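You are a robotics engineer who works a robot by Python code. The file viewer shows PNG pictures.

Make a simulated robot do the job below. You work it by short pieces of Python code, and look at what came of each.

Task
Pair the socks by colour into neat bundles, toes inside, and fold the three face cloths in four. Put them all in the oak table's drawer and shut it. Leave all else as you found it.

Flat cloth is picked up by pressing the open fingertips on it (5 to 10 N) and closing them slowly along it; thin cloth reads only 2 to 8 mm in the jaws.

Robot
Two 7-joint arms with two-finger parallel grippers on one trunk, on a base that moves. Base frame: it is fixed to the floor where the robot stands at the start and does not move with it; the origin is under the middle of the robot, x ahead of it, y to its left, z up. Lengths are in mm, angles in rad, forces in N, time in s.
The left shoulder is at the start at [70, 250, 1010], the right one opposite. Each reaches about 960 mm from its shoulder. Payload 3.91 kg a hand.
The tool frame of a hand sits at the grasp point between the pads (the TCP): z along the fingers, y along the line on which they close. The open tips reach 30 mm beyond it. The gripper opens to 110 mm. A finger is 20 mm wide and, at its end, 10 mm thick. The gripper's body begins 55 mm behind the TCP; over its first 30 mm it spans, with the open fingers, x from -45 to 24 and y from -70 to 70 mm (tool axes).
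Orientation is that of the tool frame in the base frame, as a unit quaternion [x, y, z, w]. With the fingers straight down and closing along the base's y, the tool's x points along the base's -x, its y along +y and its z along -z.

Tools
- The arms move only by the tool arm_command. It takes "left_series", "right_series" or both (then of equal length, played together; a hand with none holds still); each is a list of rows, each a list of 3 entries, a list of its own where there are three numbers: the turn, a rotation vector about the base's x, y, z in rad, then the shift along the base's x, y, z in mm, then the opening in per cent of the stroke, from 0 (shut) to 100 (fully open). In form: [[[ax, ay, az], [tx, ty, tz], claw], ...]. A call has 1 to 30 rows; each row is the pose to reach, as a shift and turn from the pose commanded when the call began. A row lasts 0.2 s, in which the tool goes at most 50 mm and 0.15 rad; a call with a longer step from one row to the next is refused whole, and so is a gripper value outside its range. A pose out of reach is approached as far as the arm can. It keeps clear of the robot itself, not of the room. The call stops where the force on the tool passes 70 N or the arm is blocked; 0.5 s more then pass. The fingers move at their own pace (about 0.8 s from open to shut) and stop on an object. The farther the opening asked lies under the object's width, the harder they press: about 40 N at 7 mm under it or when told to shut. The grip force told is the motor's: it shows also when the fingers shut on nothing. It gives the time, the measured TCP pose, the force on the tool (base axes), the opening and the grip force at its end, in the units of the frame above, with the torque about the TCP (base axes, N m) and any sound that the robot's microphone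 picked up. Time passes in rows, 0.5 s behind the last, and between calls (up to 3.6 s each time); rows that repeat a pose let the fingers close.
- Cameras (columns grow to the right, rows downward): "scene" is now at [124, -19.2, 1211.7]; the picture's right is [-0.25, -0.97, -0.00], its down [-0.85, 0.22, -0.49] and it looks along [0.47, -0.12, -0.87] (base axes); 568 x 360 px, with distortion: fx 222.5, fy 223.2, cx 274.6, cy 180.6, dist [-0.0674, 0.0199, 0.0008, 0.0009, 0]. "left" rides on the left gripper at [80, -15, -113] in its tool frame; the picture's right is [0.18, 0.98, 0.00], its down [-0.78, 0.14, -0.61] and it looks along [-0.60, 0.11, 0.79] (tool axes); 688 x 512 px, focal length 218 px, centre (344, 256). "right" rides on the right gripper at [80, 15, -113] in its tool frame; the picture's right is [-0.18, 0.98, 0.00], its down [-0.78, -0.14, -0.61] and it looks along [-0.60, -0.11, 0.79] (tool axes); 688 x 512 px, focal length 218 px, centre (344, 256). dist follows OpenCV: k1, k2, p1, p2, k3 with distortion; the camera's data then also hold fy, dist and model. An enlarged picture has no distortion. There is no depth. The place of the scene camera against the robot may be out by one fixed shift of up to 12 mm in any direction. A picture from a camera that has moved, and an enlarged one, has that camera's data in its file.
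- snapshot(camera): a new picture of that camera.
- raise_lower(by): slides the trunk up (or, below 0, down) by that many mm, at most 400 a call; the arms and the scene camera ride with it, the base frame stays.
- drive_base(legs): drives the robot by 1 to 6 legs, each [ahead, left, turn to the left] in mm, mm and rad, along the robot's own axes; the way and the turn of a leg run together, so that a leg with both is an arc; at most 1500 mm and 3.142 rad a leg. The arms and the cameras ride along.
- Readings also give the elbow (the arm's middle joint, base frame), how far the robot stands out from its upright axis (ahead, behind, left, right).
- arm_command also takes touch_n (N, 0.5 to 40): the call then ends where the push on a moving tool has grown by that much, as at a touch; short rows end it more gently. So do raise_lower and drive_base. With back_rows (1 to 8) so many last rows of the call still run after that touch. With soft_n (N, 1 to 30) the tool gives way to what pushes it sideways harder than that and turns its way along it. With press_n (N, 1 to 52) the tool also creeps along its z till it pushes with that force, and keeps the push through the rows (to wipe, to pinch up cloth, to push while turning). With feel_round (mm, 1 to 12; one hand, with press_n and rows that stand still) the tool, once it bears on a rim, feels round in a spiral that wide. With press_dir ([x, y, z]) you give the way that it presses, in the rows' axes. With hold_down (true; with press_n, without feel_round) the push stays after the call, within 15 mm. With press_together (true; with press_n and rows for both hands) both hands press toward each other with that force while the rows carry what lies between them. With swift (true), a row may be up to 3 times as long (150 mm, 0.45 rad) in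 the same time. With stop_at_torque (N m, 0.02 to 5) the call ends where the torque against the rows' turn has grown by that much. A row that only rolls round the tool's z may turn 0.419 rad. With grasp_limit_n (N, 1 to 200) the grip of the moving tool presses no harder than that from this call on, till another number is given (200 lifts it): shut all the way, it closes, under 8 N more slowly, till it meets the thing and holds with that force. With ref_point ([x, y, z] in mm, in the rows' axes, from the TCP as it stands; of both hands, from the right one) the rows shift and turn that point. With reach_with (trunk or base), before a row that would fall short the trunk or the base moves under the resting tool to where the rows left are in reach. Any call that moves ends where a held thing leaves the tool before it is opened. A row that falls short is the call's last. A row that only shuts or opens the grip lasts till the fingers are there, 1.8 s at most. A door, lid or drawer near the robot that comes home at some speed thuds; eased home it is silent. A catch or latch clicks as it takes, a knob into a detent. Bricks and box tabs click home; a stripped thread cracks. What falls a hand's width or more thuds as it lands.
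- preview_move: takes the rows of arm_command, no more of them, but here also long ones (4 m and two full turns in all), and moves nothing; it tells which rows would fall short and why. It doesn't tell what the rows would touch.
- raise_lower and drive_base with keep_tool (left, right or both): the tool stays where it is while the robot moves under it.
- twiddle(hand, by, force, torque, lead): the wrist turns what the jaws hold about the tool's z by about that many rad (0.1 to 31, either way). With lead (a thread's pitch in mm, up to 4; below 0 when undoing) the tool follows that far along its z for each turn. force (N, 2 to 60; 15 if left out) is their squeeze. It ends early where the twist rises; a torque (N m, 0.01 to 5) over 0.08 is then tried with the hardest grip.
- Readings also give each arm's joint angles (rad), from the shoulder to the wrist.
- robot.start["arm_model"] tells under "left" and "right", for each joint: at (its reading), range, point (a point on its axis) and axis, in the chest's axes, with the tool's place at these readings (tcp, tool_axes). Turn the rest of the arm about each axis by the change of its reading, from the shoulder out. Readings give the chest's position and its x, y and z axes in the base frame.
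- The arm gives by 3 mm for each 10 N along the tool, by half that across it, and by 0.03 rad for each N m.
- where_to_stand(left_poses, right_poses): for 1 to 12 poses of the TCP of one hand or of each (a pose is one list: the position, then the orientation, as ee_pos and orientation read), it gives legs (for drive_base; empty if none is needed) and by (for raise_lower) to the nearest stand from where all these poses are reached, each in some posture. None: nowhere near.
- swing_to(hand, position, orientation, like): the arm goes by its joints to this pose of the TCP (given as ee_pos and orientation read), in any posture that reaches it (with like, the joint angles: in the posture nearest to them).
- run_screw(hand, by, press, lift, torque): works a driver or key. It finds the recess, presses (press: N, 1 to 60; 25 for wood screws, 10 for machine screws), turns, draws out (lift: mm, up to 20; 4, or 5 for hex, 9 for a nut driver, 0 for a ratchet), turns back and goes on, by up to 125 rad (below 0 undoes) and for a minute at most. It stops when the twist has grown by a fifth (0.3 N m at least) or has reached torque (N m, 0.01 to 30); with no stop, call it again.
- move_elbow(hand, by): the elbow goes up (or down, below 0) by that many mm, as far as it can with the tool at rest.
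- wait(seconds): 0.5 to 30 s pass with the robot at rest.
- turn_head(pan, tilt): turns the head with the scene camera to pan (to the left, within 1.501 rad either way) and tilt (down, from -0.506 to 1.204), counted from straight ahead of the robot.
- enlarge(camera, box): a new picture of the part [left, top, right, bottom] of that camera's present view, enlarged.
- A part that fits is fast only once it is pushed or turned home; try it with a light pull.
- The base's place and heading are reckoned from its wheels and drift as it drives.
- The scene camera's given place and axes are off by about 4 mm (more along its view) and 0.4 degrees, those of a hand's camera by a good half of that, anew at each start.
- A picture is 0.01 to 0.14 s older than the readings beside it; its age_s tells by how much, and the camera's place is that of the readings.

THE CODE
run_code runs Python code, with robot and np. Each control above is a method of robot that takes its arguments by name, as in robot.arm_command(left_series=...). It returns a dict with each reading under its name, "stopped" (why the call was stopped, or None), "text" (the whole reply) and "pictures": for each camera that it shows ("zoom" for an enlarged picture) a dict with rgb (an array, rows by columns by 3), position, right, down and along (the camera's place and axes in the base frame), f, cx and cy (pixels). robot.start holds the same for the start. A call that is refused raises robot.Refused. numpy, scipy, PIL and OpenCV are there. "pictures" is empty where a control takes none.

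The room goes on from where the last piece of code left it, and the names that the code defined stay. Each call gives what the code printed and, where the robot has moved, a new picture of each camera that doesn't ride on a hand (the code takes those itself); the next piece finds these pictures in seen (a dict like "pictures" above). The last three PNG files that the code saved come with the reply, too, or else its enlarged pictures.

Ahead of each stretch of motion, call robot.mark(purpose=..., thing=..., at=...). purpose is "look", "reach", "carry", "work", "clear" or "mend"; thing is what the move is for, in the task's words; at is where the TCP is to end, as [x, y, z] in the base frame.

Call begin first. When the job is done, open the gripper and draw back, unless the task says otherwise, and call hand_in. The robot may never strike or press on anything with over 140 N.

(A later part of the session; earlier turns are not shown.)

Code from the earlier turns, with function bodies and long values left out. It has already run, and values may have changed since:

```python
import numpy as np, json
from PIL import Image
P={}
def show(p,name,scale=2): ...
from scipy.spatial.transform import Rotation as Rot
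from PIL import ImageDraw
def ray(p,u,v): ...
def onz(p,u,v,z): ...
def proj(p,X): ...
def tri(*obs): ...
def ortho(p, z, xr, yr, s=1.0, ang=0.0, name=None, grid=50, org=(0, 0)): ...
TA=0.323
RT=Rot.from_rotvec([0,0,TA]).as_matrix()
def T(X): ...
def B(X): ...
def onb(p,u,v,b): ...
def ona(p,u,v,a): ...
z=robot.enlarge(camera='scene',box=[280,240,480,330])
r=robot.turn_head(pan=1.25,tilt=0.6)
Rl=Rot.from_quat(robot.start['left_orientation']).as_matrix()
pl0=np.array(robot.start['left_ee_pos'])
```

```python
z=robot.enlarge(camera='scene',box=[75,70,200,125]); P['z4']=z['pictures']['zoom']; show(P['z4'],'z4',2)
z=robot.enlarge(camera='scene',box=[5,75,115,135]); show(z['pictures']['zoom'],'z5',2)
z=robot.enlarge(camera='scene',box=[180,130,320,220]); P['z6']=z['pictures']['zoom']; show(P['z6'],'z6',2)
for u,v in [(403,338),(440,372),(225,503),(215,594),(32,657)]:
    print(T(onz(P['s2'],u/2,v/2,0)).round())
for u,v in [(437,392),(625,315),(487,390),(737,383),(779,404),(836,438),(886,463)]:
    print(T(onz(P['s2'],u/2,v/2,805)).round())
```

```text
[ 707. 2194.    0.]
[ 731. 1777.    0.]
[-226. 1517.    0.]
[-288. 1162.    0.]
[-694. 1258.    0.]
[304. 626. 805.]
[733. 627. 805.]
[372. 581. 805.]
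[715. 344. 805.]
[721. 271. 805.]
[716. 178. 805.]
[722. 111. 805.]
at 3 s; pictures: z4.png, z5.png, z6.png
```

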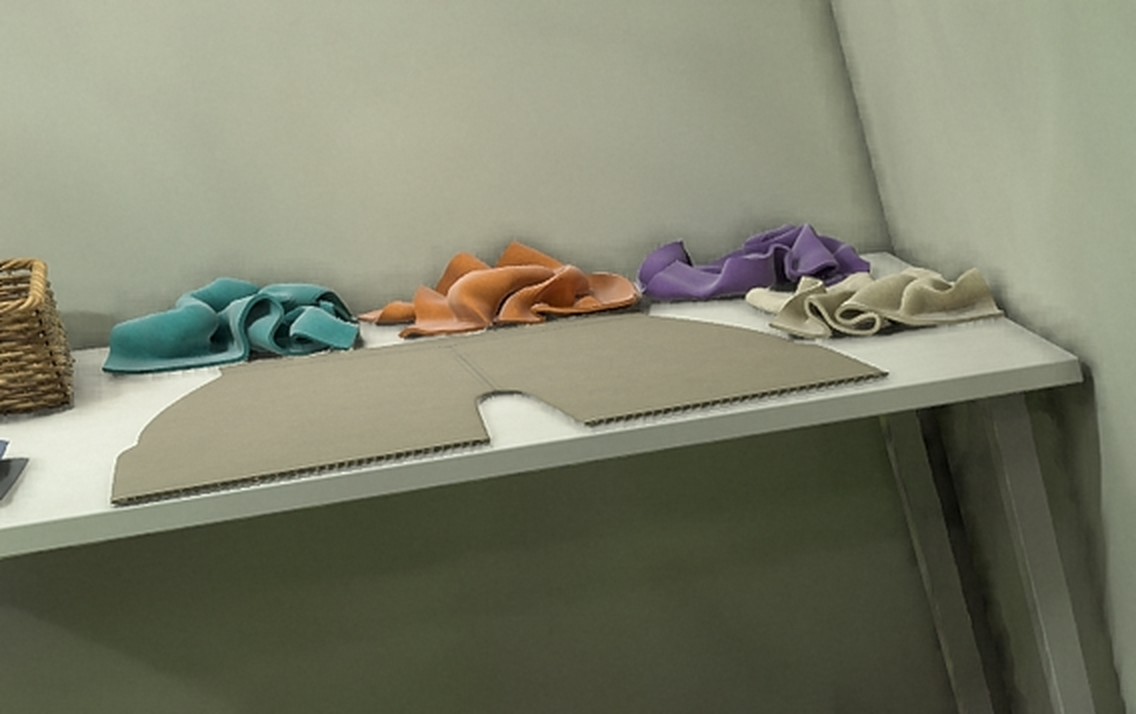

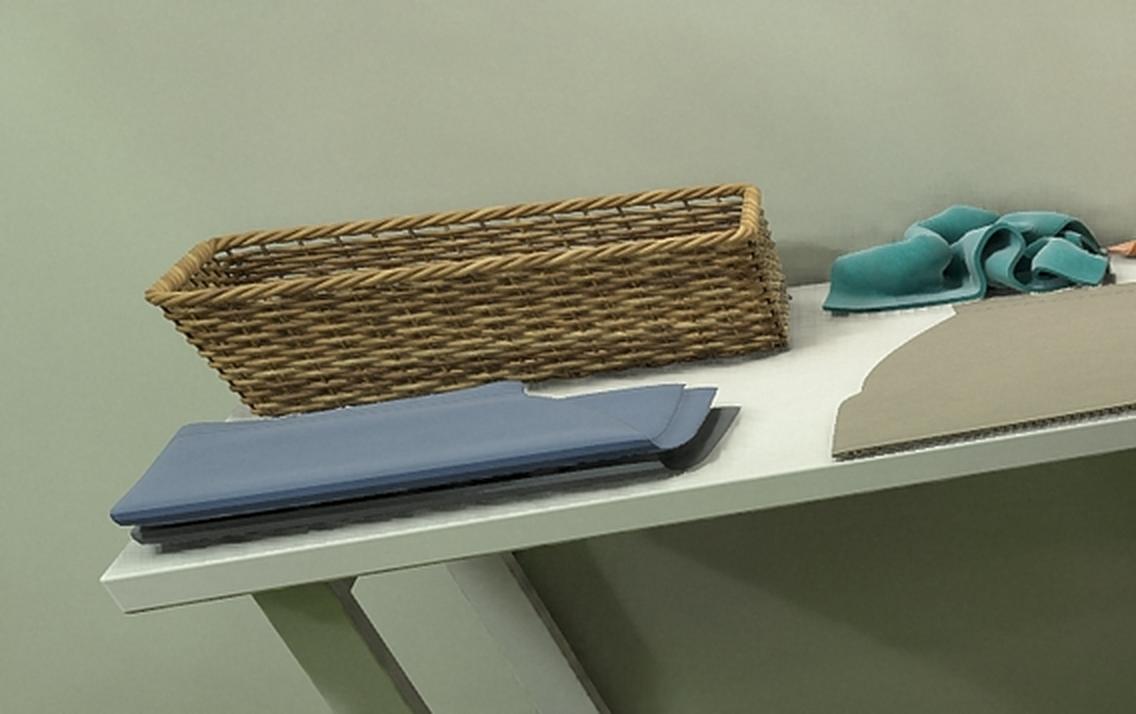

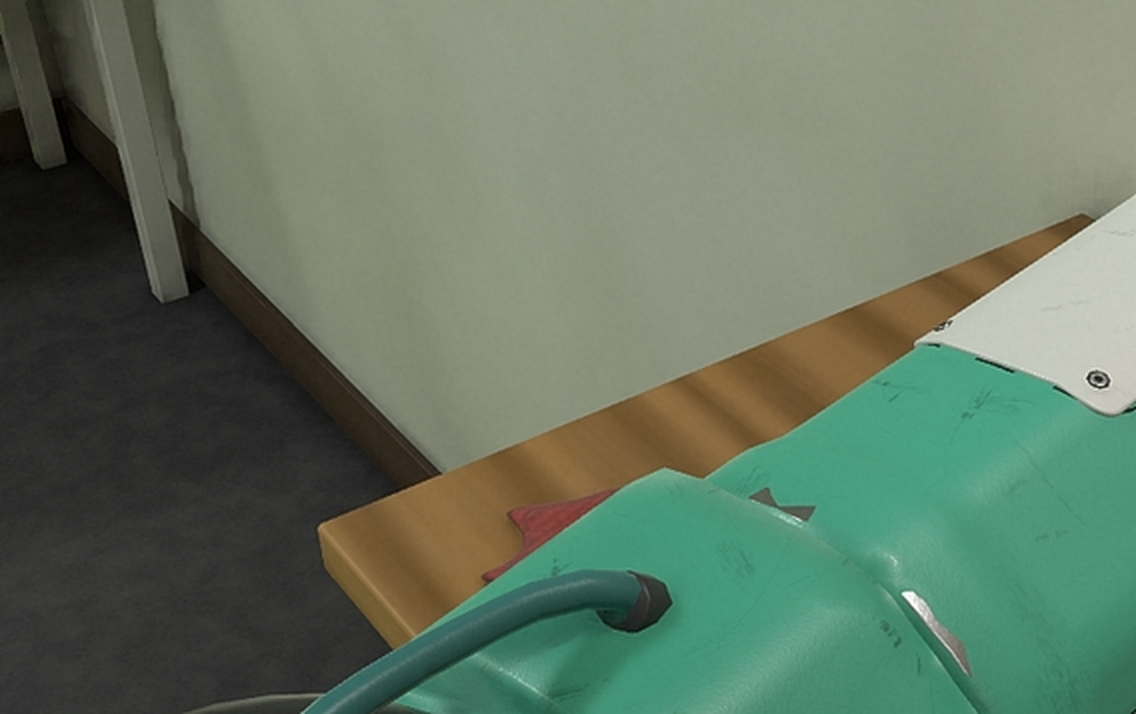

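```python
from scipy.interpolate import PchipInterpolator, CubicSpline
from scipy.spatial.transform import Slerp, RotationSpline
S={'r':r}
def upd(r):
    if 'left_ee_pos' in r: S['r']=r
    return r
def brief(r=None):
    r=r or S['r']
    for h in ('left','right'):
        p,R=tip(h,r); zt=R.as_matrix()[:,2]; yt=R.as_matrix()[:,1]
        print(h,'tip',p.round(1),'z',zt.round(2),'yaw',round(np.degrees(np.arctan2(-yt[0],yt[1]))),'F',T(r[h+'_force']).round(1),'w',r[h+'_grip_width'],'gf',r[h+'_finger_force'],'elb',T(r[h+'_elbow']).round(),'q',np.round(r[h+'_joint angles'],2))
    print('t',r['time'],'stopped',r['stopped'],'base',T(list(r['robot x, y, heading'][:2])+[0])[:2].round(),r['robot x, y, heading'][2],'chest z',r['chest position'][2])
    known=('time','left_','right_','trunk travel','robot x','stands out','chest','head pan')
    ex=[l for l in r['text'].split('\n') if not l.startswith(known)]
    if ex: print(ex)
def tip(h,r=None):
    r=r or S['r']; R=Rot.from_rotvec([0,0,-TA])*Rot.from_quat(r[h+'_orientation'])
    return T(r[h+'_ee_pos'])+R.apply([0,0,30]),R
def drive_to(a,b,hd=None,**kw):
    hd=TA if hd is None else hd
    x,y,h0=S['r']['robot x, y, heading']; d=B([a,b,0])[:2]-[x,y]; th=hd-h0; m=h0+th/2
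    v=np.array([[np.cos(m),np.sin(m)],[-np.sin(m),np.cos(m)]])@d/np.sinc(th/2/np.pi)
    return upd(robot.drive_base(legs=[[float(v[0]),float(v[1]),float(th)]],**kw))
def snap(c='scene'): return robot.snapshot(camera=c)['pictures'][c]
robot.mark(purpose='reach',thing='socks',at=[400,510,1050])
upd(robot.raise_lower(by=150))
drive_to(30,300)
upd(robot.turn_head(pan=0.0,tilt=0.98))
brief()
P['s3']=snap(); ortho(P['s3'],805,(250,800),(-400,700),1.1,TA,'o1');
```

```text
left tip [ 526.   362.3 1020.7] z [-0.    0.01 -1.  ] yaw 0 F [ 0.1 -0.   0. ] w 110.0 gf 0.1 elb [ 458.  724. 1197.] q [ 1.67  0.51 -1.46  1.94  1.71 -1.69  1.44]
right tip [450.3 -82.  968.9] z [-0.01 -0.   -1.  ] yaw 0 F [0. 0. 0.] w 110.0 gf 0.2 elb [ 192. -343. 1139.] q [ 1.25  1.38 -1.12  2.24  1.61 -1.71  0.85]
t 9.7 stopped None base [ 29. 298.] 0.321 chest z 1159.7
at 10 s; pictures: scene, o1.png
```

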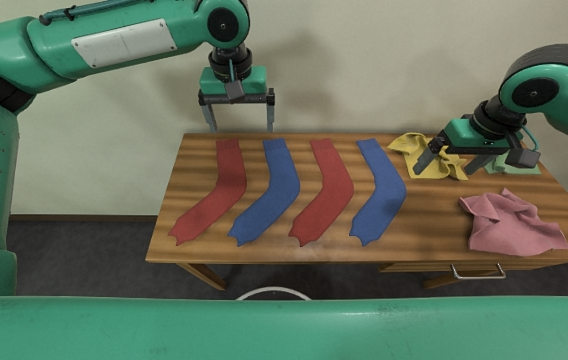

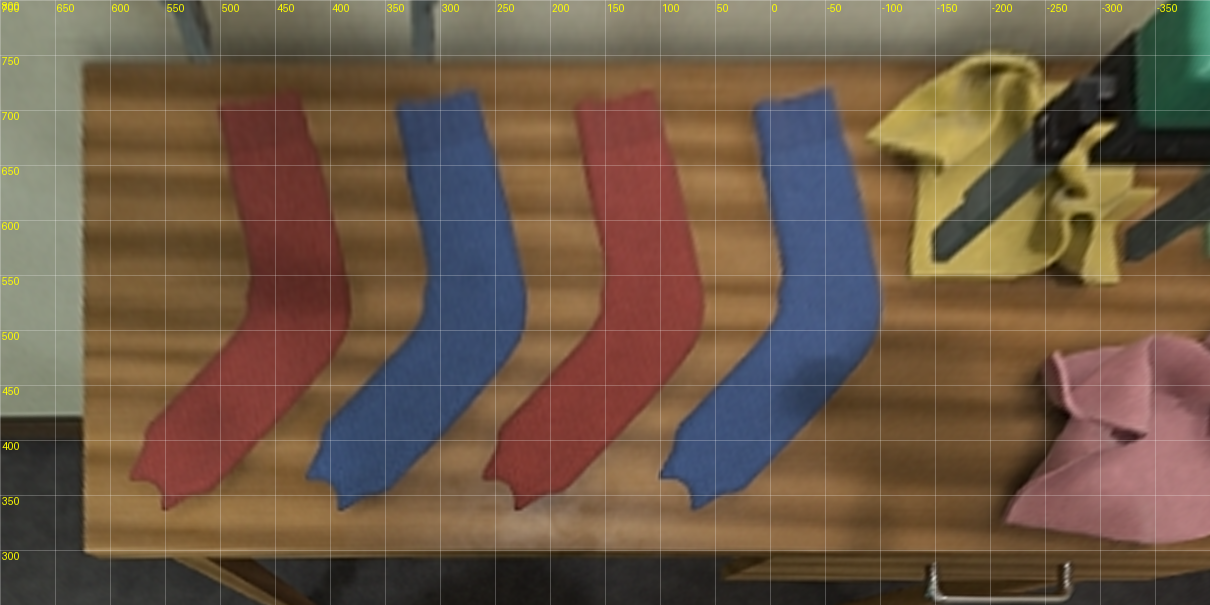

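```python
ZT=805.
def zoomto(xr,yr,zr=(805,805),cam='scene'):
    p=snap(cam); pts=B([[a,b,z] for a in xr for b in yr for z in zr]); uv=proj(p,pts)
    H,W=p['rgb'].shape[:2]
    box=[int(max(0,uv[:,0].min()-3)),int(max(0,uv[:,1].min()-3)),int(min(W,uv[:,0].max()+3)),int(min(H,uv[:,1].max()+3))]
    return robot.enlarge(camera=cam,box=box)['pictures']['zoom']
def top(xr,yr,s=2.0,z=None,name='top',cam='scene',grid=50):
    z=ZT+3 if z is None else z
    q=zoomto(xr,yr,(z,z),cam); ortho(q,z,xr,yr,s,TA,name,grid); return q
print(T(onz(P['s3'],100,221,0)),T(onz(P['s3'],30,221,0)))
P['t1']=top((310,750),(-120,290),2.0,name='t1')
P['t2']=top((310,750),(200,610),2.0,name='t2')
```

```text
[ 741.45135528 1492.38059259    0.        ] [ 735.56089356 2002.01548637    0.        ]
at 10 s; pictures: t1.png, t2.png
```

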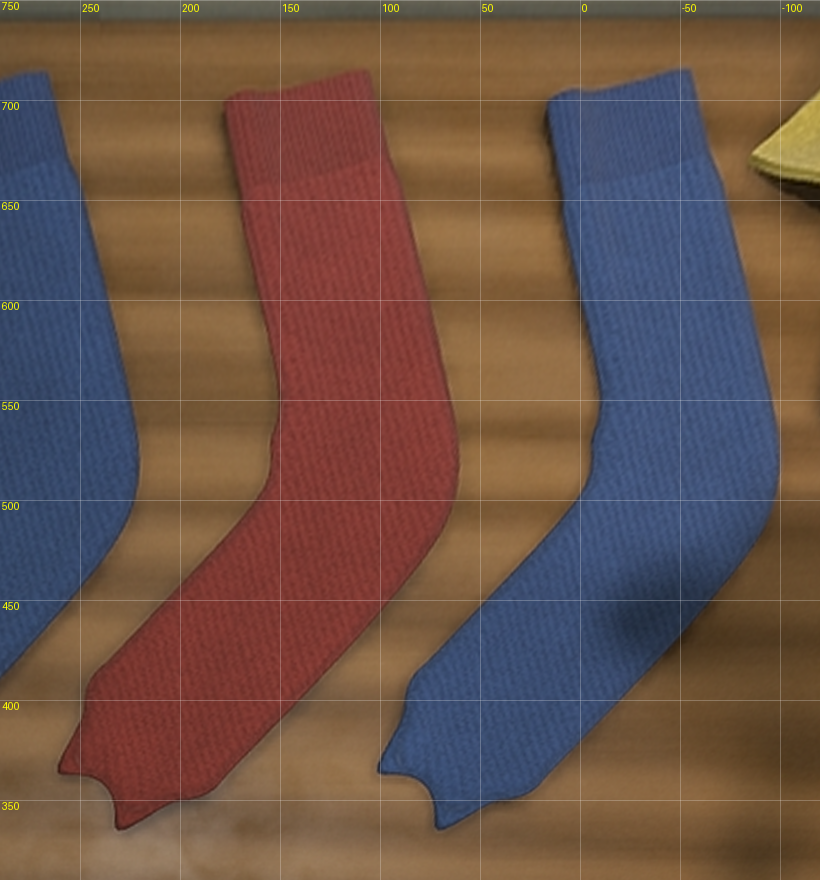

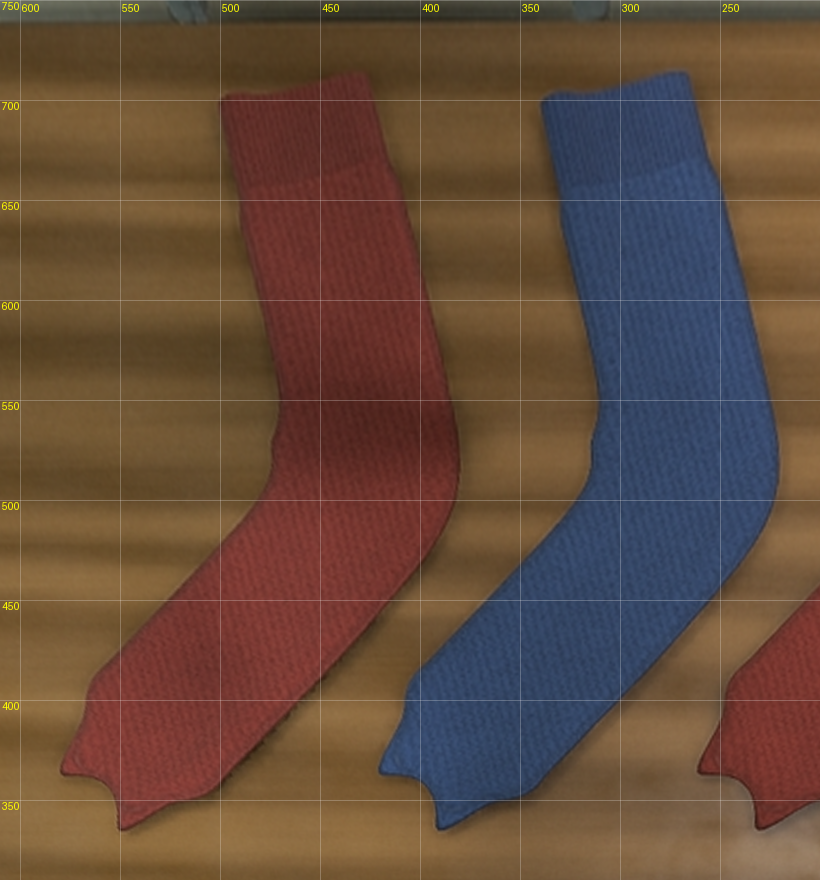

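```python
R0=Rot.from_matrix(np.diag([-1.,1,-1])); RTr=Rot.from_rotvec([0,0,TA])
def ori(yaw,ldir=0,lean=0):
    d=np.radians(ldir)
    return Rot.from_rotvec(np.radians(lean)*np.array([-np.sin(d),np.cos(d),0]))*Rot.from_rotvec([0,0,np.radians(yaw)])*R0
S['g']={'left':110.,'right':110.}
def W(p=None,R=None,g=None): return (None if p is None else np.array(p,float),R,g)
def build(L=None,R=None,v=180.,w=0.62,ease=True,n=None,gv=110.):
    hands={h:x for h,x in (('left',L),('right',R)) if x}
    K=max(len(x) for x in hands.values()); D={}
    for h,x in hands.items():
        assert len(x)==K
        p0,r0=tip(h); ps=[p0]; rv=[np.zeros(3)]; gs=[S['g'][h]]; rs=[r0]
        for p,r_,g in x:
            ps.append(ps[-1] if p is None else p); rs.append(rs[-1] if r_ is None else r_); gs.append(gs[-1] if g is None else g)
            q=(rs[-1]*r0.inv()).as_rotvec(); a=np.linalg.norm(q)
            if a>1e-6:
                q2=q*(a-2*np.pi)/a
                if np.linalg.norm(q2-rv[-1])<np.linalg.norm(q-rv[-1]): q=q2
            rv.append(q)
        D[h]=(np.array(ps),np.array(rv),np.array(gs,float),r0,rs)
    dt=np.full(K,0.02)
    for ps,rv,gs,r0,rs in D.values():
        dt=np.maximum.reduce([dt,np.linalg.norm(np.diff(ps,axis=0),axis=1)/v,np.array([(rs[i+1]*rs[i].inv()).magnitude() for i in range(K)])/w,np.abs(np.diff(gs))/gv])
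    s=np.r_[0,np.cumsum(dt)]; tot=s[-1]
    N=n or max(2,int(np.ceil(tot/0.2+(1.5 if ease else 0))))
    while True:
        u=np.arange(0,N+1)/N
        if ease:
            e=min(0.4,2.0/N); uu=np.linspace(0,1,2001); vv=np.minimum(1,np.minimum(uu,1-uu)/e*0.85+0.15); c=np.r_[0,np.cumsum((vv[1:]+vv[:-1]))]; u=np.interp(u,uu,c/c[-1])
        out={}; ok=True; tips={}
        for h,(ps,rv,gs,r0,rs) in D.items():
            pp=PchipInterpolator(s,ps)(u*tot); qq=PchipInterpolator(s,rv)(u*tot); gg=np.interp(u*tot,s,gs)
            rr=Rot.from_rotvec(qq)*r0; tcp=pp-rr.apply([0,0,30])
            if np.linalg.norm(np.diff(tcp,axis=0),axis=1).max()>48.5 or (rr[1:]*rr[:-1].inv()).magnitude().max()>0.147: ok=False
            out[h+'_series']=[[B(qq[i]).round(5).tolist(),B(tcp[i]-tcp[0]).round(2).tolist(),float(np.clip(gg[i]/1.1,0,100).round(2))] for i in range(1,N+1)]
        if ok: break
        N+=1
    return out,{h:d[2][-1] for h,d in D.items()}
def preview(L=None,R=None,**k):
    o,_=build(L,R,**k); n=len(next(iter(o.values())))
    if n>30:
        ix=np.linspace(0,n-1,30).round().astype(int); o={a:[b[i] for i in ix] for a,b in o.items()}
    print(n,'rows:',robot.preview_move(**o)['text'])
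def rebase(rows,i):
    r0=Rot.from_rotvec(rows[i-1][0]); t0=np.array(rows[i-1][1])
    return [[(Rot.from_rotvec(a)*r0.inv()).as_rotvec().tolist(),(np.array(t)-t0).tolist(),g] for a,t,g in rows[i:]]
def go(L=None,R=None,v=180.,w=0.62,ease=True,n=None,gv=110.,hold=0,quiet=False,**kw):
    o,g=build(L,R,v,w,ease,n,gv)
    o={a:b+[b[-1]]*hold for a,b in o.items()}
    while True:
        n_=len(next(iter(o.values()))); k=n_ if n_<=30 else (n_+1)//2 if n_<=60 else 30
        r=upd(robot.arm_command(**{a:b[:k] for a,b in o.items()},**kw))
        if k==n_ or r['stopped']: break
        o={a:rebase(b,k) for a,b in o.items()}
    S['g'].update(g)
    if not quiet: brief(r)
    return r
def mark(purpose,thing,p): robot.mark(purpose=purpose,thing=thing,at=[float(x) for x in (B(p)+[0,0,30]).round()])
def hv(deg): return np.array([np.cos(np.radians(deg)),np.sin(np.radians(deg)),0])
cuff=np.array([667,-28,0.]); toe=np.array([387,51,0.]); up=lambda z:np.array([0,0,z],float)
Lw=[W(toe+up(870),ori(-133),44),W(toe+up(822))]; Rw=[W(cuff+up(880),ori(102),44),W(cuff+up(822))]
preview(Lw,Rw)
def pose(p,R): return (B(np.array(p)-R.apply([0,0,30]))).tolist()+(RTr*R).as_quat().tolist()
print(robot.where_to_stand(left_poses=[pose(toe+[0,d,z],ori(-133)) for d in (0,160,320,480) for z in (808,940)],right_poses=[pose(cuff+[0,d,z],ori(102)) for d in (0,160,320,480) for z in (808,940)])['text'])
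```

```text
33 rows: every row is in reach
legs: [[75.0, -75.0, 0.0], [0.0, 0.0, 0.262]]
by: 0.0
at 10 s; pictures: scene
```

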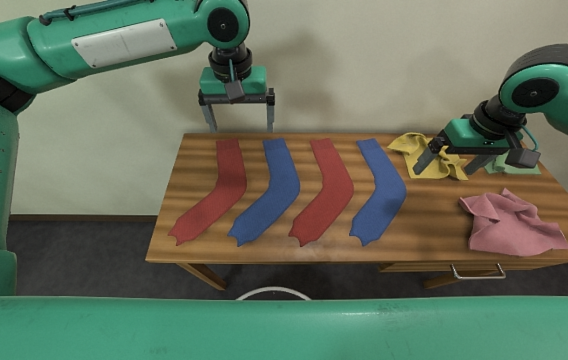

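```python
for d in (320,480):
    preview(Lw+[W(toe+up(940)),W(toe+[0,d-100,940]),W(toe+[0,d,812])],Rw+[W(cuff+up(940)),W(cuff+[0,d-100,940]),W(cuff+[0,d,812])])
mark('reach','blue sock',toe+up(808))
go(Lw,Rw,w=0.72)
for c in ('left','right'):
    P[c]=snap(c); show(P[c],c,1.5)
```

```text
55 rows: every row is in reach
62 rows: every row is in reach
left tip [385.5  52.6 822.1] z [-0.01 -0.   -1.  ] yaw -133 F [-0.1  0.   0.1] w 43.5 gf 0.1 elb [ 470.  412. 1087.] q [ 1.38 -0.29 -1.73  1.55  1.4  -1.46 -0.45]
right tip [666.1 -26.2 822.6] z [-0.  0. -1.] yaw 102 F [0.  0.3 0. ] w 44.5 gf 0.1 elb [ 361. -240. 1059.] q [ 1.18  0.85 -1.29  1.56  1.31 -1.55 -1.1 ]
t 18.5 stopped None base [ 29. 298.] 0.321 chest z 1160.2
["left joints allow a turn about the tool's z of: [2.443, -3.665]", "right joints allow a turn about the tool's z of: [4.189, -1.92]"]
at 18 s; pictures: scene, left.png, right.png
```

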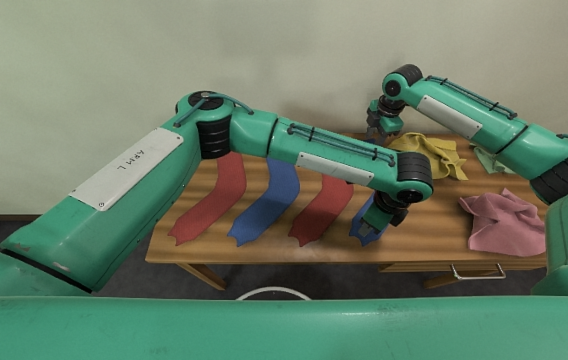

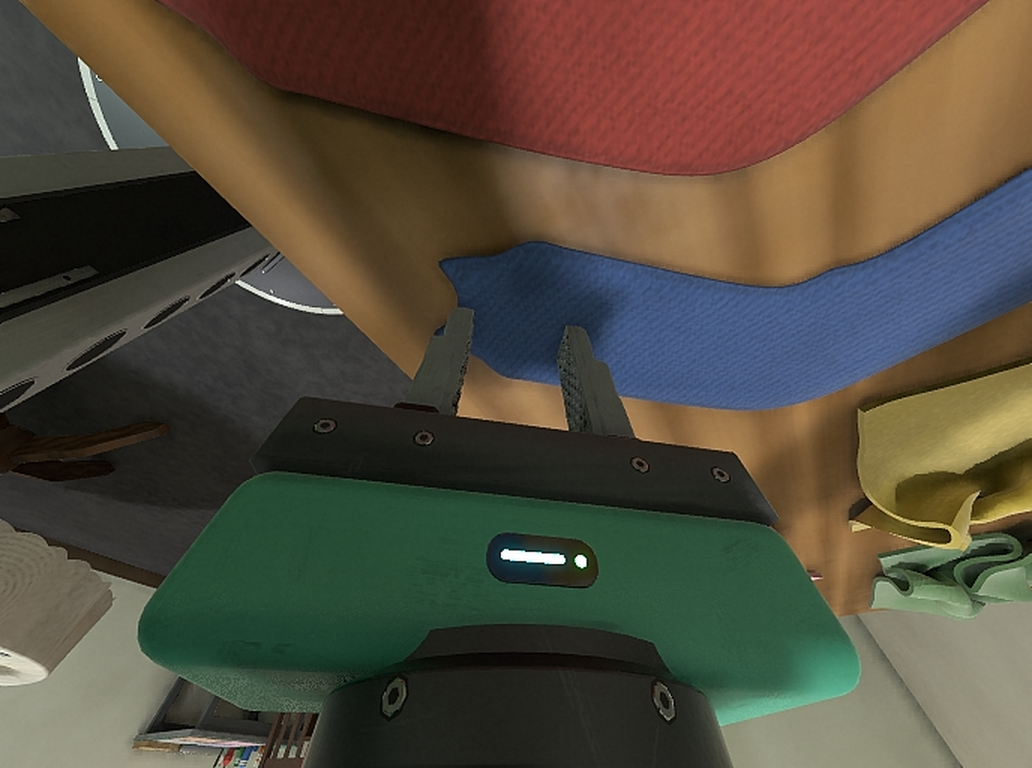

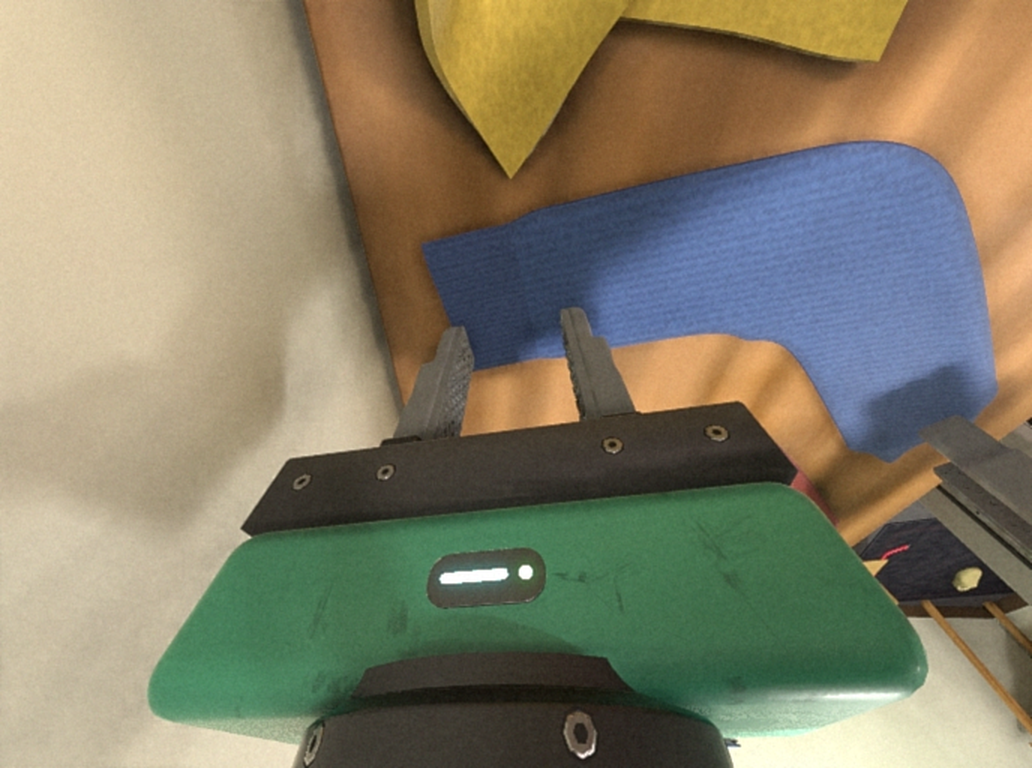

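```python
def fingers_overlay(name,xr,yr,s,h,p=None,R=None,wd=None):
    I=Image.open(name+'.png'); d=ImageDraw.Draw(I)
    p0,r0=tip(h); p=p0 if p is None else p; R=R or r0; wd=S['r'][h+'_grip_width'] if wd is None else wd
    for sg in (1,-1):
        c=[p+R.apply([x,sg*(wd/2+y),0]) for x,y in ((-10,0),(10,0),(10,10),(-10,10),(-10,0))]
        d.line([((yr[1]-q[1])*s,(xr[1]-q[0])*s) for q in c],fill=(0,255,0),width=1)
    I.save(name+'.png')
def handtop(h,rad=90,s=3,z=None,name=None,c=None):
    p=tip(h)[0] if c is None else c; xr=(int(p[0]-rad),int(p[0]+rad)); yr=(int(p[1]-rad),int(p[1]+rad)); name=name or 'ht_'+h
    q=top(xr,yr,s,z,name,cam=h,grid=20); fingers_overlay(name,xr,yr,s,h); return q
def cat(names,out):
    ims=[Image.open(n+'.png') for n in names]; I=Image.new('RGB',(sum(i.width for i in ims),max(i.height for i in ims))); x=0
    for i in ims: I.paste(i,(x,0)); x+=i.width
    I.save(out+'.png')
    import os
    for n in names:
        if n!=out: os.remove(n+'.png')
handtop('left'); handtop('right'); cat(['ht_left','ht_right'],'ht')
```

```text
at 18 s; pictures: ht.png
```

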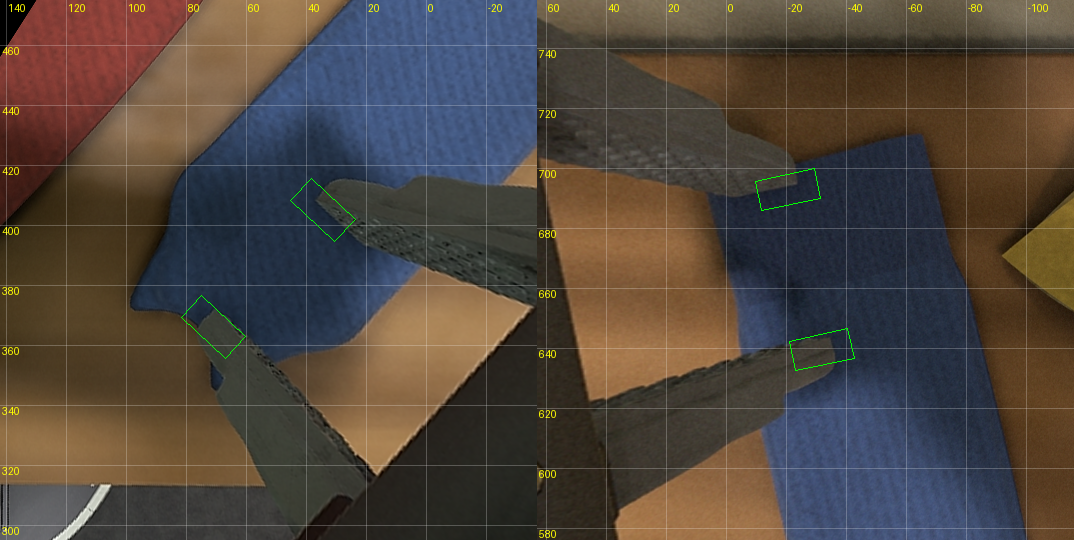

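```python
def press(hands,F=7,rows=6,dl=None,dr=None,**kw):
    o={}
    for h,d in (('left',dl),('right',dr)):
        if h in hands:
            d=np.zeros(3) if d is None else np.array(d,float)
            o[h+'_series']=[[[0,0,0],B(d*min(1,(i+1)/2)).tolist(),S['g'][h]/1.1] for i in range(rows)]
    r=upd(robot.arm_command(**o,press_n=F,**kw)); brief(r); return r
press(('left','right'),7,7,dl=[4,-3,-3],dr=[-1,-6,-3])
handtop('left'); handtop('right'); cat(['ht_left','ht_right'],'ht')
```

```text
left tip [389.   49.4 803. ] z [-0.01 -0.   -1.  ] yaw -133 F [-0.3  0.2  0. ] w 43.5 gf 0.0 elb [ 467.  410. 1077.] q [ 1.36 -0.3  -1.76  1.52  1.37 -1.44 -0.48]
right tip [664.5 -32.3 799.9] z [-0.  0. -1.] yaw 102 F [0.2 0.3 0.2] w 44.5 gf 0.0 elb [ 357. -241. 1051.] q [ 1.15  0.85 -1.3   1.54  1.3  -1.51 -1.12]
t 20.4 stopped None base [ 29. 298.] 0.321 chest z 1160.2
["left joints allow a turn about the tool's z of: [2.443, -3.665]", "right joints allow a turn about the tool's z of: [4.189, -1.745]"]
at 20 s; pictures: scene, ht.png
```

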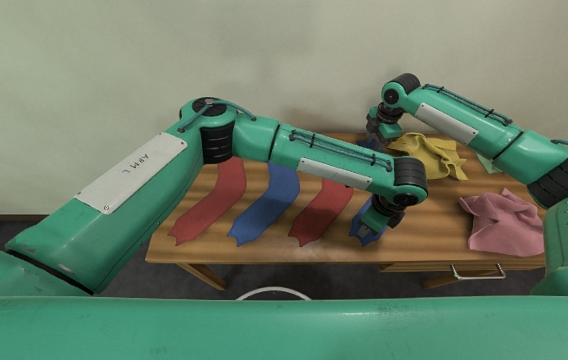

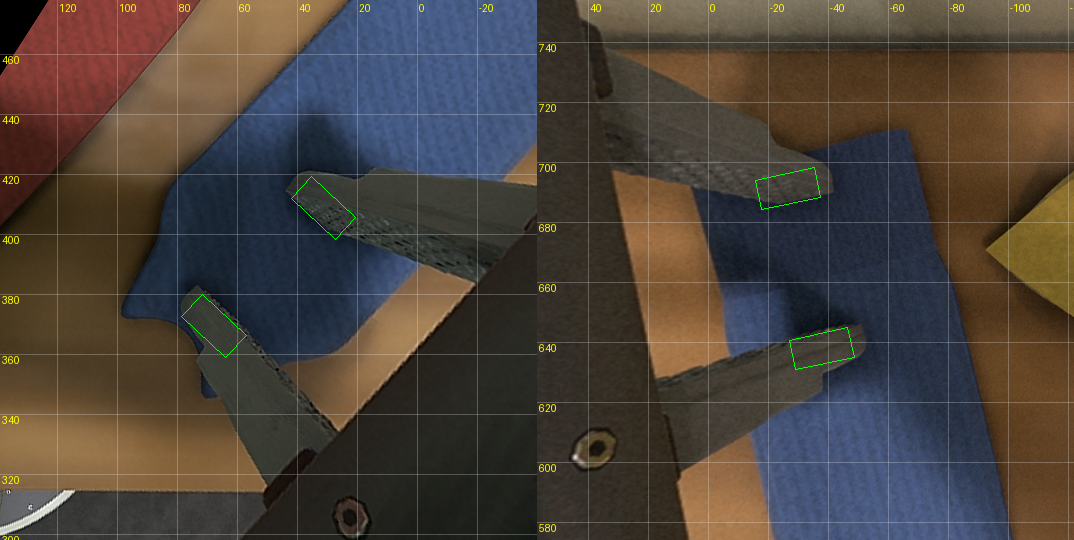

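```python
print(S['r']['text'])
r=press(('left','right'),7,5); print(r['text'])
```

```text
time: 20.4
left_ee_pos: [353.4, 170.4, 833.0]
left_orientation: [0.841, 0.542, -0.004, -0.001]
left_force: [-0.3, 0.1, 0.0]
left_mean force: [-0.08, -0.11, 0.24]
left_ft_torque: [0.0, -0.03, 0.01]
left_grip_width: 43.5
left_finger_force: 0.0
left_joint angles: [1.356, -0.3, -1.756, 1.515, 1.374, -1.438, -0.475]
left_elbow: [313.1, 537.2, 1077.0]
right_ee_pos: [640.4, 180.3, 829.9]
right_orientation: [0.868, -0.497, -0.001, 0.0]
right_force: [0.1, 0.4, 0.2]
right_mean force: [0.04, 0.27, 0.09]
right_ft_torque: [-0.04, 0.01, 0.0]
right_grip_width: 44.5
right_finger_force: 0.0
right_joint angles: [1.148, 0.85, -1.297, 1.538, 1.295, -1.51, -1.119]
right_elbow: [415.1, -115.0, 1051.1]
left joints allow a turn about the tool's z of: [2.443, -3.665]
right joints allow a turn about the tool's z of: [4.189, -1.745]
trunk travel left (down, up): [-595.0, 345.0]
robot x, y, heading: [-67.1, 291.5, 0.321]
stands out: [700.0, 290.0, 320.0, 620.0]
chest position: [-60.3, 289.6, 1160.2]
chest axes: [[0.9478, 0.3188, -0.0039], [-0.3188, 0.9478, 0.0023], [0.0044, -0.0009, 1.0]]
head pan, tilt: [0.002, 0.981]
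left tip [389.1  49.9 800.6] z [-0. -0. -1.] yaw -133 F [0.9 0.3 7.8] w 43.5 gf 0.1 elb [ 466.  410. 1075.] q [ 1.35 -0.3  -1.76  1.51  1.37 -1.43 -0.48]
right tip [664.9 -32.  796.1] z [-0.  0. -1.] yaw 102 F [-0.7  0.3  7.9] w 44.7 gf 0.3 elb [ 357. -240. 1049.] q [ 1.14  0.85 -1.3   1.53  1.29 -1.5  -1.12]
t 21.5 stopped None base [ 29. 298.] 0.321 chest z 1160.3
["left joints allow a turn about the tool's z of: [2.443, -3.665]", "right joints allow a turn about the tool's z of: [4.189, -1.745]"]
time: 21.5
left_ee_pos: [353.2, 170.9, 830.6]
left_orientation: [0.84, 0.542, -0.002, 0.001]
left_force: [0.7, 0.6, 7.8]
left_mean force: [0.61, 0.14, 4.55]
left_ft_torque: [0.01, -0.12, 0.01]
left_grip_width: 43.5
left_finger_force: 0.1
left_joint angles: [1.351, -0.3, -1.759, 1.511, 1.367, -1.433, -0.475]
left_elbow: [312.1, 537.1, 1075.0]
right_ee_pos: [640.7, 180.7, 826.1]
right_orientation: [0.868, -0.497, -0.001, 0.0]
right_force: [-0.8, 0.1, 7.9]
right_mean force: [-0.06, -0.04, 4.42]
right_ft_torque: [-0.06, 0.07, 0.0]
right_grip_width: 44.7
right_finger_force: 0.3
right_joint angles: [1.141, 0.846, -1.297, 1.529, 1.292, -1.503, -1.124]
right_elbow: [415.1, -114.0, 1048.9]
left joints allow a turn about the tool's z of: [2.443, -3.665]
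right joints allow a turn about the tool's z of: [4.189, -1.745]
trunk travel left (down, up): [-595.0, 345.0]
robot x, y, heading: [-67.1, 291.5, 0.321]
stands out: [700.0, 290.0, 320.0, 620.0]
chest position: [-61.3, 290.3, 1160.3]
chest axes: [[0.9478, 0.3188, -0.0029], [-0.3188, 0.9478, 0.0015], [0.0032, -0.0004, 1.0]]
head pan, tilt: [0.002, 0.981]
at 22 s; pictures: scene
```

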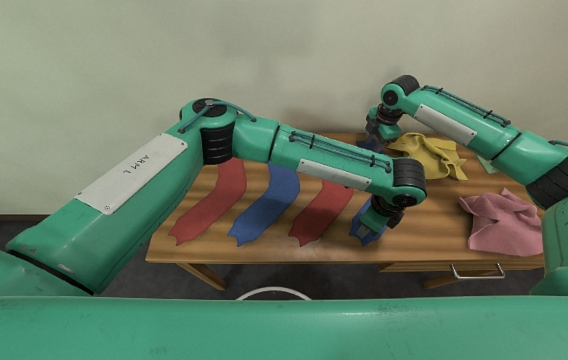

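```python
def pinch(dl=None,dr=None,F=7,step=5.5,pre=0,end=6.,**kw):
    # dl/dr: unit-ish vector; the hand shifts along it by half of the closing (1 = that finger stays put)
    hs={h:np.array(d,float) for h,d in (('left',dl),('right',dr)) if d is not None}
    n=int(np.ceil((max(S['g'][h] for h in hs)-13)/step)); o={}
    for h,d in hs.items():
        g0=S['g'][h]; rows=[[[0,0,0],[0,0,0],g0/1.1]]*pre
        for g in np.linspace(g0,13,n+1)[1:]: rows.append([[0,0,0],B(d*(g0-g)/2).tolist(),float(g/1.1)])
        rows+=[[[0,0,0],B(d*(g0-end)/2).tolist(),0.]]*2
        o[h+'_series']=rows; S['g'][h]=0.
    r=upd(robot.arm_command(**o,press_n=F,**kw)); brief(r); return r
def hands(sc=1.0,box=None):
    for c in ('left','right'):
        P[c]=snap(c) if box is None else robot.enlarge(camera=c,box=box)['pictures']['zoom']; show(P[c],c,sc)
    cat(['left','right'],'hands')
ZT=795.
pinch(hv(-43),hv(192))
hands(1.0,[224,110,464,320])
```

```text
left tip [402.2  37.5 800.5] z [-0.  0. -1.] yaw -133 F [-1.6  1.5  7.4] w 3.7 gf 10.1 elb [ 463.  400. 1075.] q [ 1.35 -0.33 -1.75  1.44  1.38 -1.44 -0.52]
right tip [647.6 -34.9 796.5] z [ 0.  0. -1.] yaw 102 F [2.1 0.3 7. ] w 4.0 gf 5.5 elb [ 345. -251. 1050.] q [ 1.12  0.89 -1.29  1.6   1.29 -1.5  -1.1 ]
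t 23.6 stopped None base [ 29. 298.] 0.321 chest z 1160.2
["left joints allow a turn about the tool's z of: [2.443, -3.665]", "right joints allow a turn about the tool's z of: [4.189, -1.92]"]
at 24 s; pictures: scene, hands.png
```

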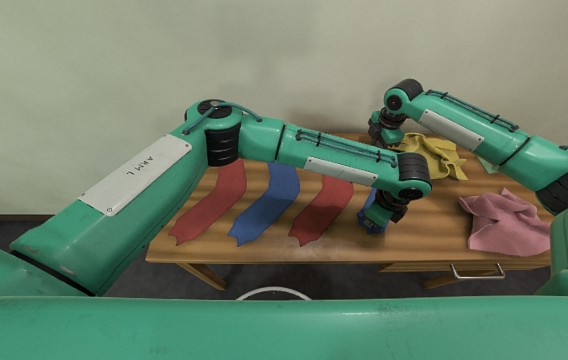

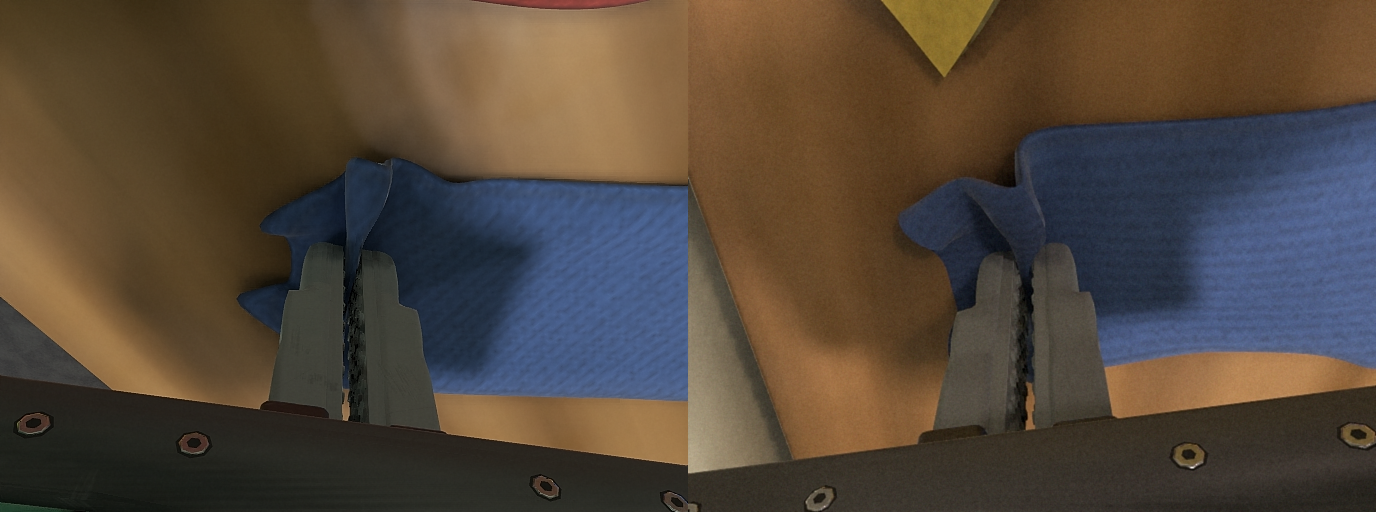

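```python
gl=tip('left')[0].copy(); gr=tip('right')[0].copy()
mark('carry','blue sock',gl+[0,320,6])
go([W(gl+[0,15,70]),W(gl+[0,90,125]),W(gl+[0,205,125])],[W(gr+[0,15,70]),W(gr+[0,90,125]),W(gr+[0,205,125])],v=130)
hands(1.0)
def look(xr,yr,zr=(795,900),name='look',sc=2,cam='scene'):
    q=zoomto(xr,yr,zr,cam); show(q,name,sc); return q
P['a']=look((330,720),(100,450),(795,960))
```

```text
left tip [403.1 242.3 923. ] z [-0.  0. -1.] yaw -133 F [-0.3 -0.4 -0.3] w 3.7 gf 10.7 elb [ 496.  601. 1135.] q [ 1.51  0.18 -1.56  2.08  1.51 -1.6  -0.43]
right tip [646.4 168.9 917.8] z [-0.  0. -1.] yaw 102 F [-0.3  0.   0.3] w 3.9 gf 5.4 elb [ 446. -138. 1075.] q [ 1.31  0.53 -1.26  1.64  1.35 -1.76 -0.72]
t 26.6 stopped None base [ 29. 298.] 0.321 chest z 1160.2
["left joints allow a turn about the tool's z of: [2.443, -3.491]", "right joints allow a turn about the tool's z of: [3.84, -2.269]"]
at 27 s; pictures: scene, hands.png, look.png
```

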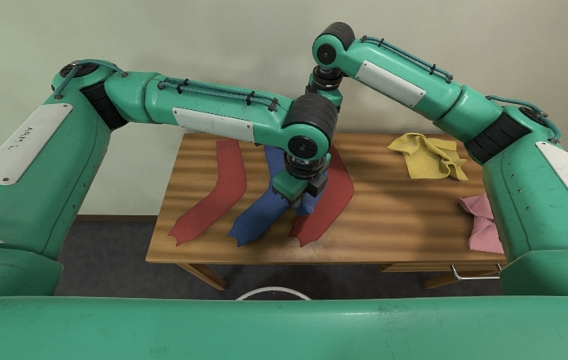

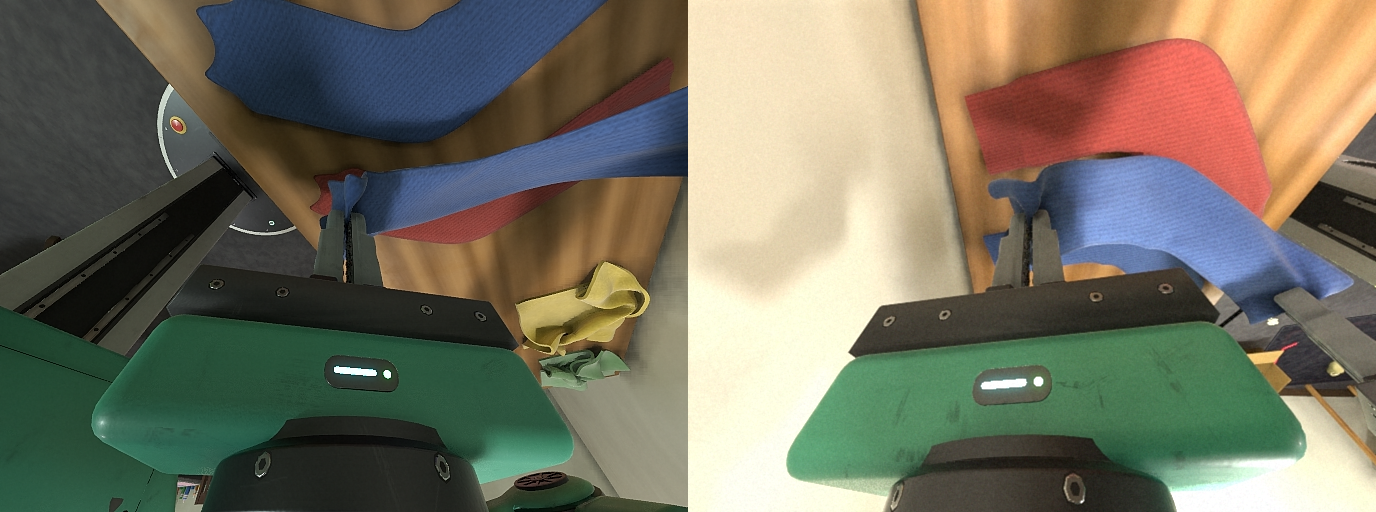

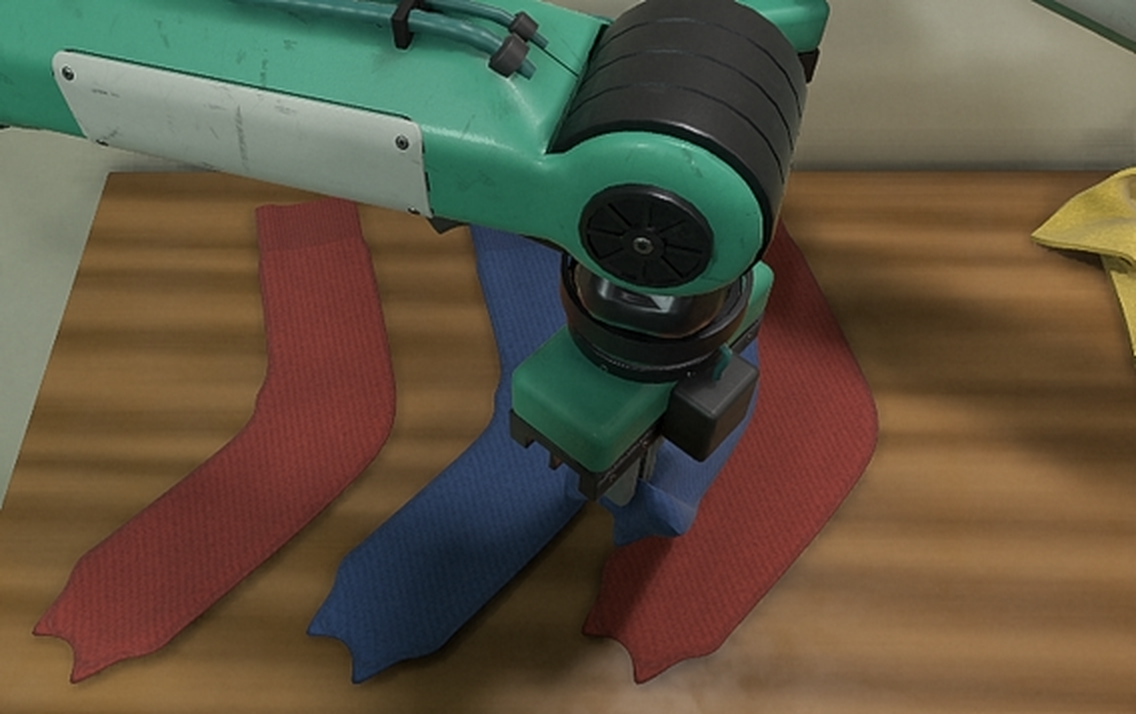

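```python
def triT(*obs):
    X,e=tri(*obs); return T(X).round(1),e
for uv in [(465,157),(485,162),(505,175)]:
    best=min(((sum(triT((P['right'],*uv),(P['left'],u,v))[1]),u,v) for u,v in zip(np.linspace(420,688,60),np.interp(np.linspace(420,688,60),[420,470,520,570,620,688],[222,207,192,181,176,175]))))
    print(uv,best,triT((P['right'],*uv),(P['left'],best[1],best[2])))
print(gl,gr)
```

```text
(465, 157) (0.6, np.float64(492.6779661016949), np.float64(200.19661016949152)) (array([531.8, 138.3, 837.9]), [0.3, 0.3])
(485, 162) (0.0, np.float64(469.96610169491527), np.float64(207.01016949152543)) (array([509.4, 142.4, 836.3]), [0.0, 0.0])
(505, 175) (0.4, np.float64(451.79661016949154), np.float64(212.46101694915254)) (array([488.9, 152. , 843.6]), [0.2, 0.2])
[402.15778774  37.4732229  800.50029969] [647.62597502 -34.89486579 796.50030017]
at 27 s; pictures: none, as the robot has not moved
```

```python
arc=[[0,262,108],[0,283,86],[0,305,57],[0,316,31],[0,320,5]]
go([W(gl+d) for d in arc],[W(gr+d) for d in arc],v=90)
hands(1.0)
```

```text
left tip [402.6 357.2 805.2] z [-0.01 -0.   -1.  ] yaw -133 F [-0.1  0.3  0.9] w 3.7 gf 10.9 elb [ 449.  722. 1073.] q [ 1.34  0.5  -1.76  2.22  1.23 -1.46 -0.56]
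right tip [647.4 285.  802.1] z [-0. -0. -1.] yaw 102 F [-0.1  0.3  0.6] w 3.9 gf 6.0 elb [ 466.  -41. 1020.] q [ 1.2   0.27 -1.38  1.43  1.2  -1.6  -0.66]
t 30.4 stopped None base [ 29. 298.] 0.321 chest z 1159.7
["left joints allow a turn about the tool's z of: [2.443, -3.84]", "right joints allow a turn about the tool's z of: [4.014, -2.269]"]
at 30 s; pictures: scene, hands.png
```

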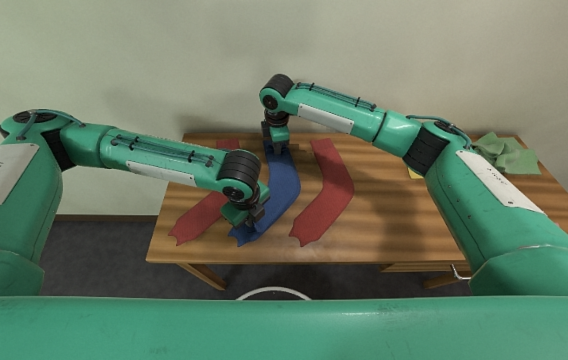

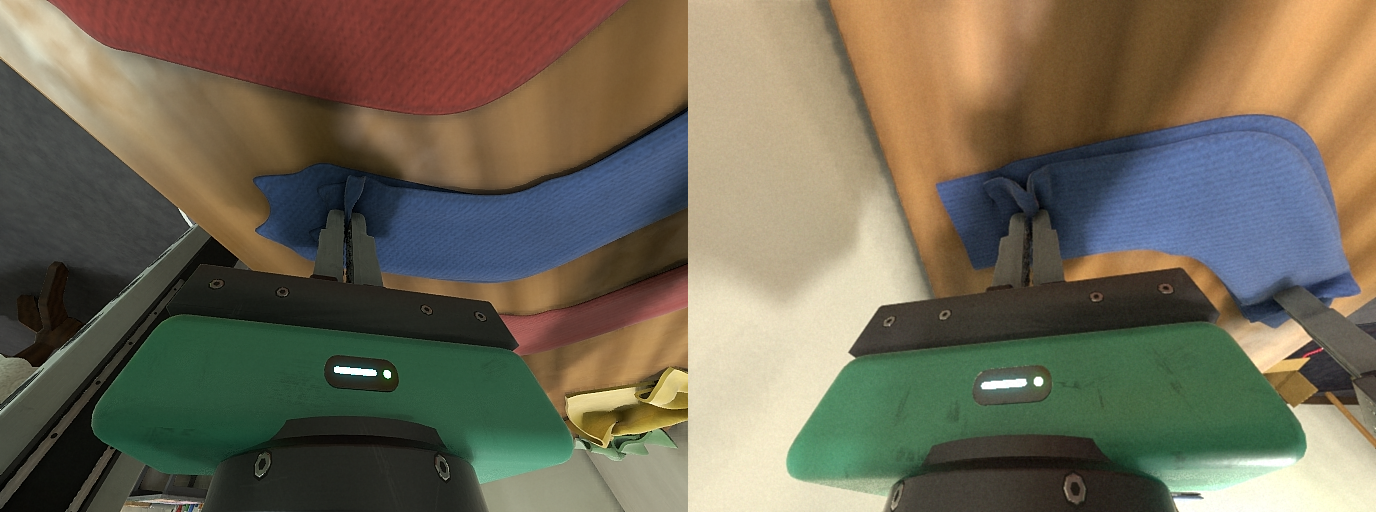

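```python
mark('clear','blue sock',gl+[-13,332,40])
pl_,pr_=tip('left')[0],tip('right')[0]
go([W(pl_+hv(137)*3+up(-1),g=12),W(pl_+hv(137)*20+up(-1),g=44)],[W(pr_+hv(12)*3+up(-1),g=12),W(pr_+hv(12)*20+up(-1),g=44)],gv=40,ease=False,hold=1)
hands(1.0)
tL=np.array([390,209,0.]); cR=np.array([664,127,0.])
mark('reach','red sock',tL+up(801))
pl_,pr_=tip('left')[0],tip('right')[0]
go([W(pl_+up(35)),W(tL+[0,15,840]),W(tL+up(805))],[W(pr_+up(35)),W(cR+[0,15,836]),W(cR+up(801))],v=150)
handtop('left'); handtop('right'); cat(['ht_left','ht_right'],'ht')
P['a']=look((330,720),(180,450),(795,800))
```

```text
left tip [387.7 370.5 804.9] z [-0. -0. -1.] yaw -133 F [ 0.4 -0.4  0.6] w 44.4 gf 0.1 elb [ 443.  734. 1071.] q [ 1.33  0.54 -1.77  2.28  1.2  -1.47 -0.54]
right tip [666.5 289.2 800.7] z [-0. -0. -1.] yaw 102 F [-0.4  0.   0.6] w 43.8 gf 0.0 elb [ 470.  -27. 1023.] q [ 1.21  0.24 -1.38  1.35  1.2  -1.59 -0.7 ]
t 32.0 stopped None base [ 29. 298.] 0.321 chest z 1159.7
["left joints allow a turn about the tool's z of: [2.618, -3.84]", "right joints allow a turn about the tool's z of: [4.189, -2.269]"]
left tip [390.4 209.3 804.9] z [-0. -0. -1.] yaw -133 F [-0.1  0.1  0.1] w 44.4 gf 0.1 elb [ 487.  566. 1058.] q [ 1.32  0.1  -1.73  1.96  1.26 -1.5  -0.42]
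right tip [664.7 126.5 800.9] z [-0. -0. -1.] yaw 102 F [0.  0.3 0. ] w 43.8 gf 0.0 elb [ 421. -156. 1031.] q [ 1.17  0.58 -1.34  1.54  1.24 -1.57 -0.86]
t 34.9 stopped None base [ 29. 298.] 0.321 chest z 1160.5
["left joints allow a turn about the tool's z of: [2.618, -3.665]", "right joints allow a turn about the tool's z of: [4.189, -2.094]"]
at 35 s; pictures: scene, hands.png, ht.png, look.png
```

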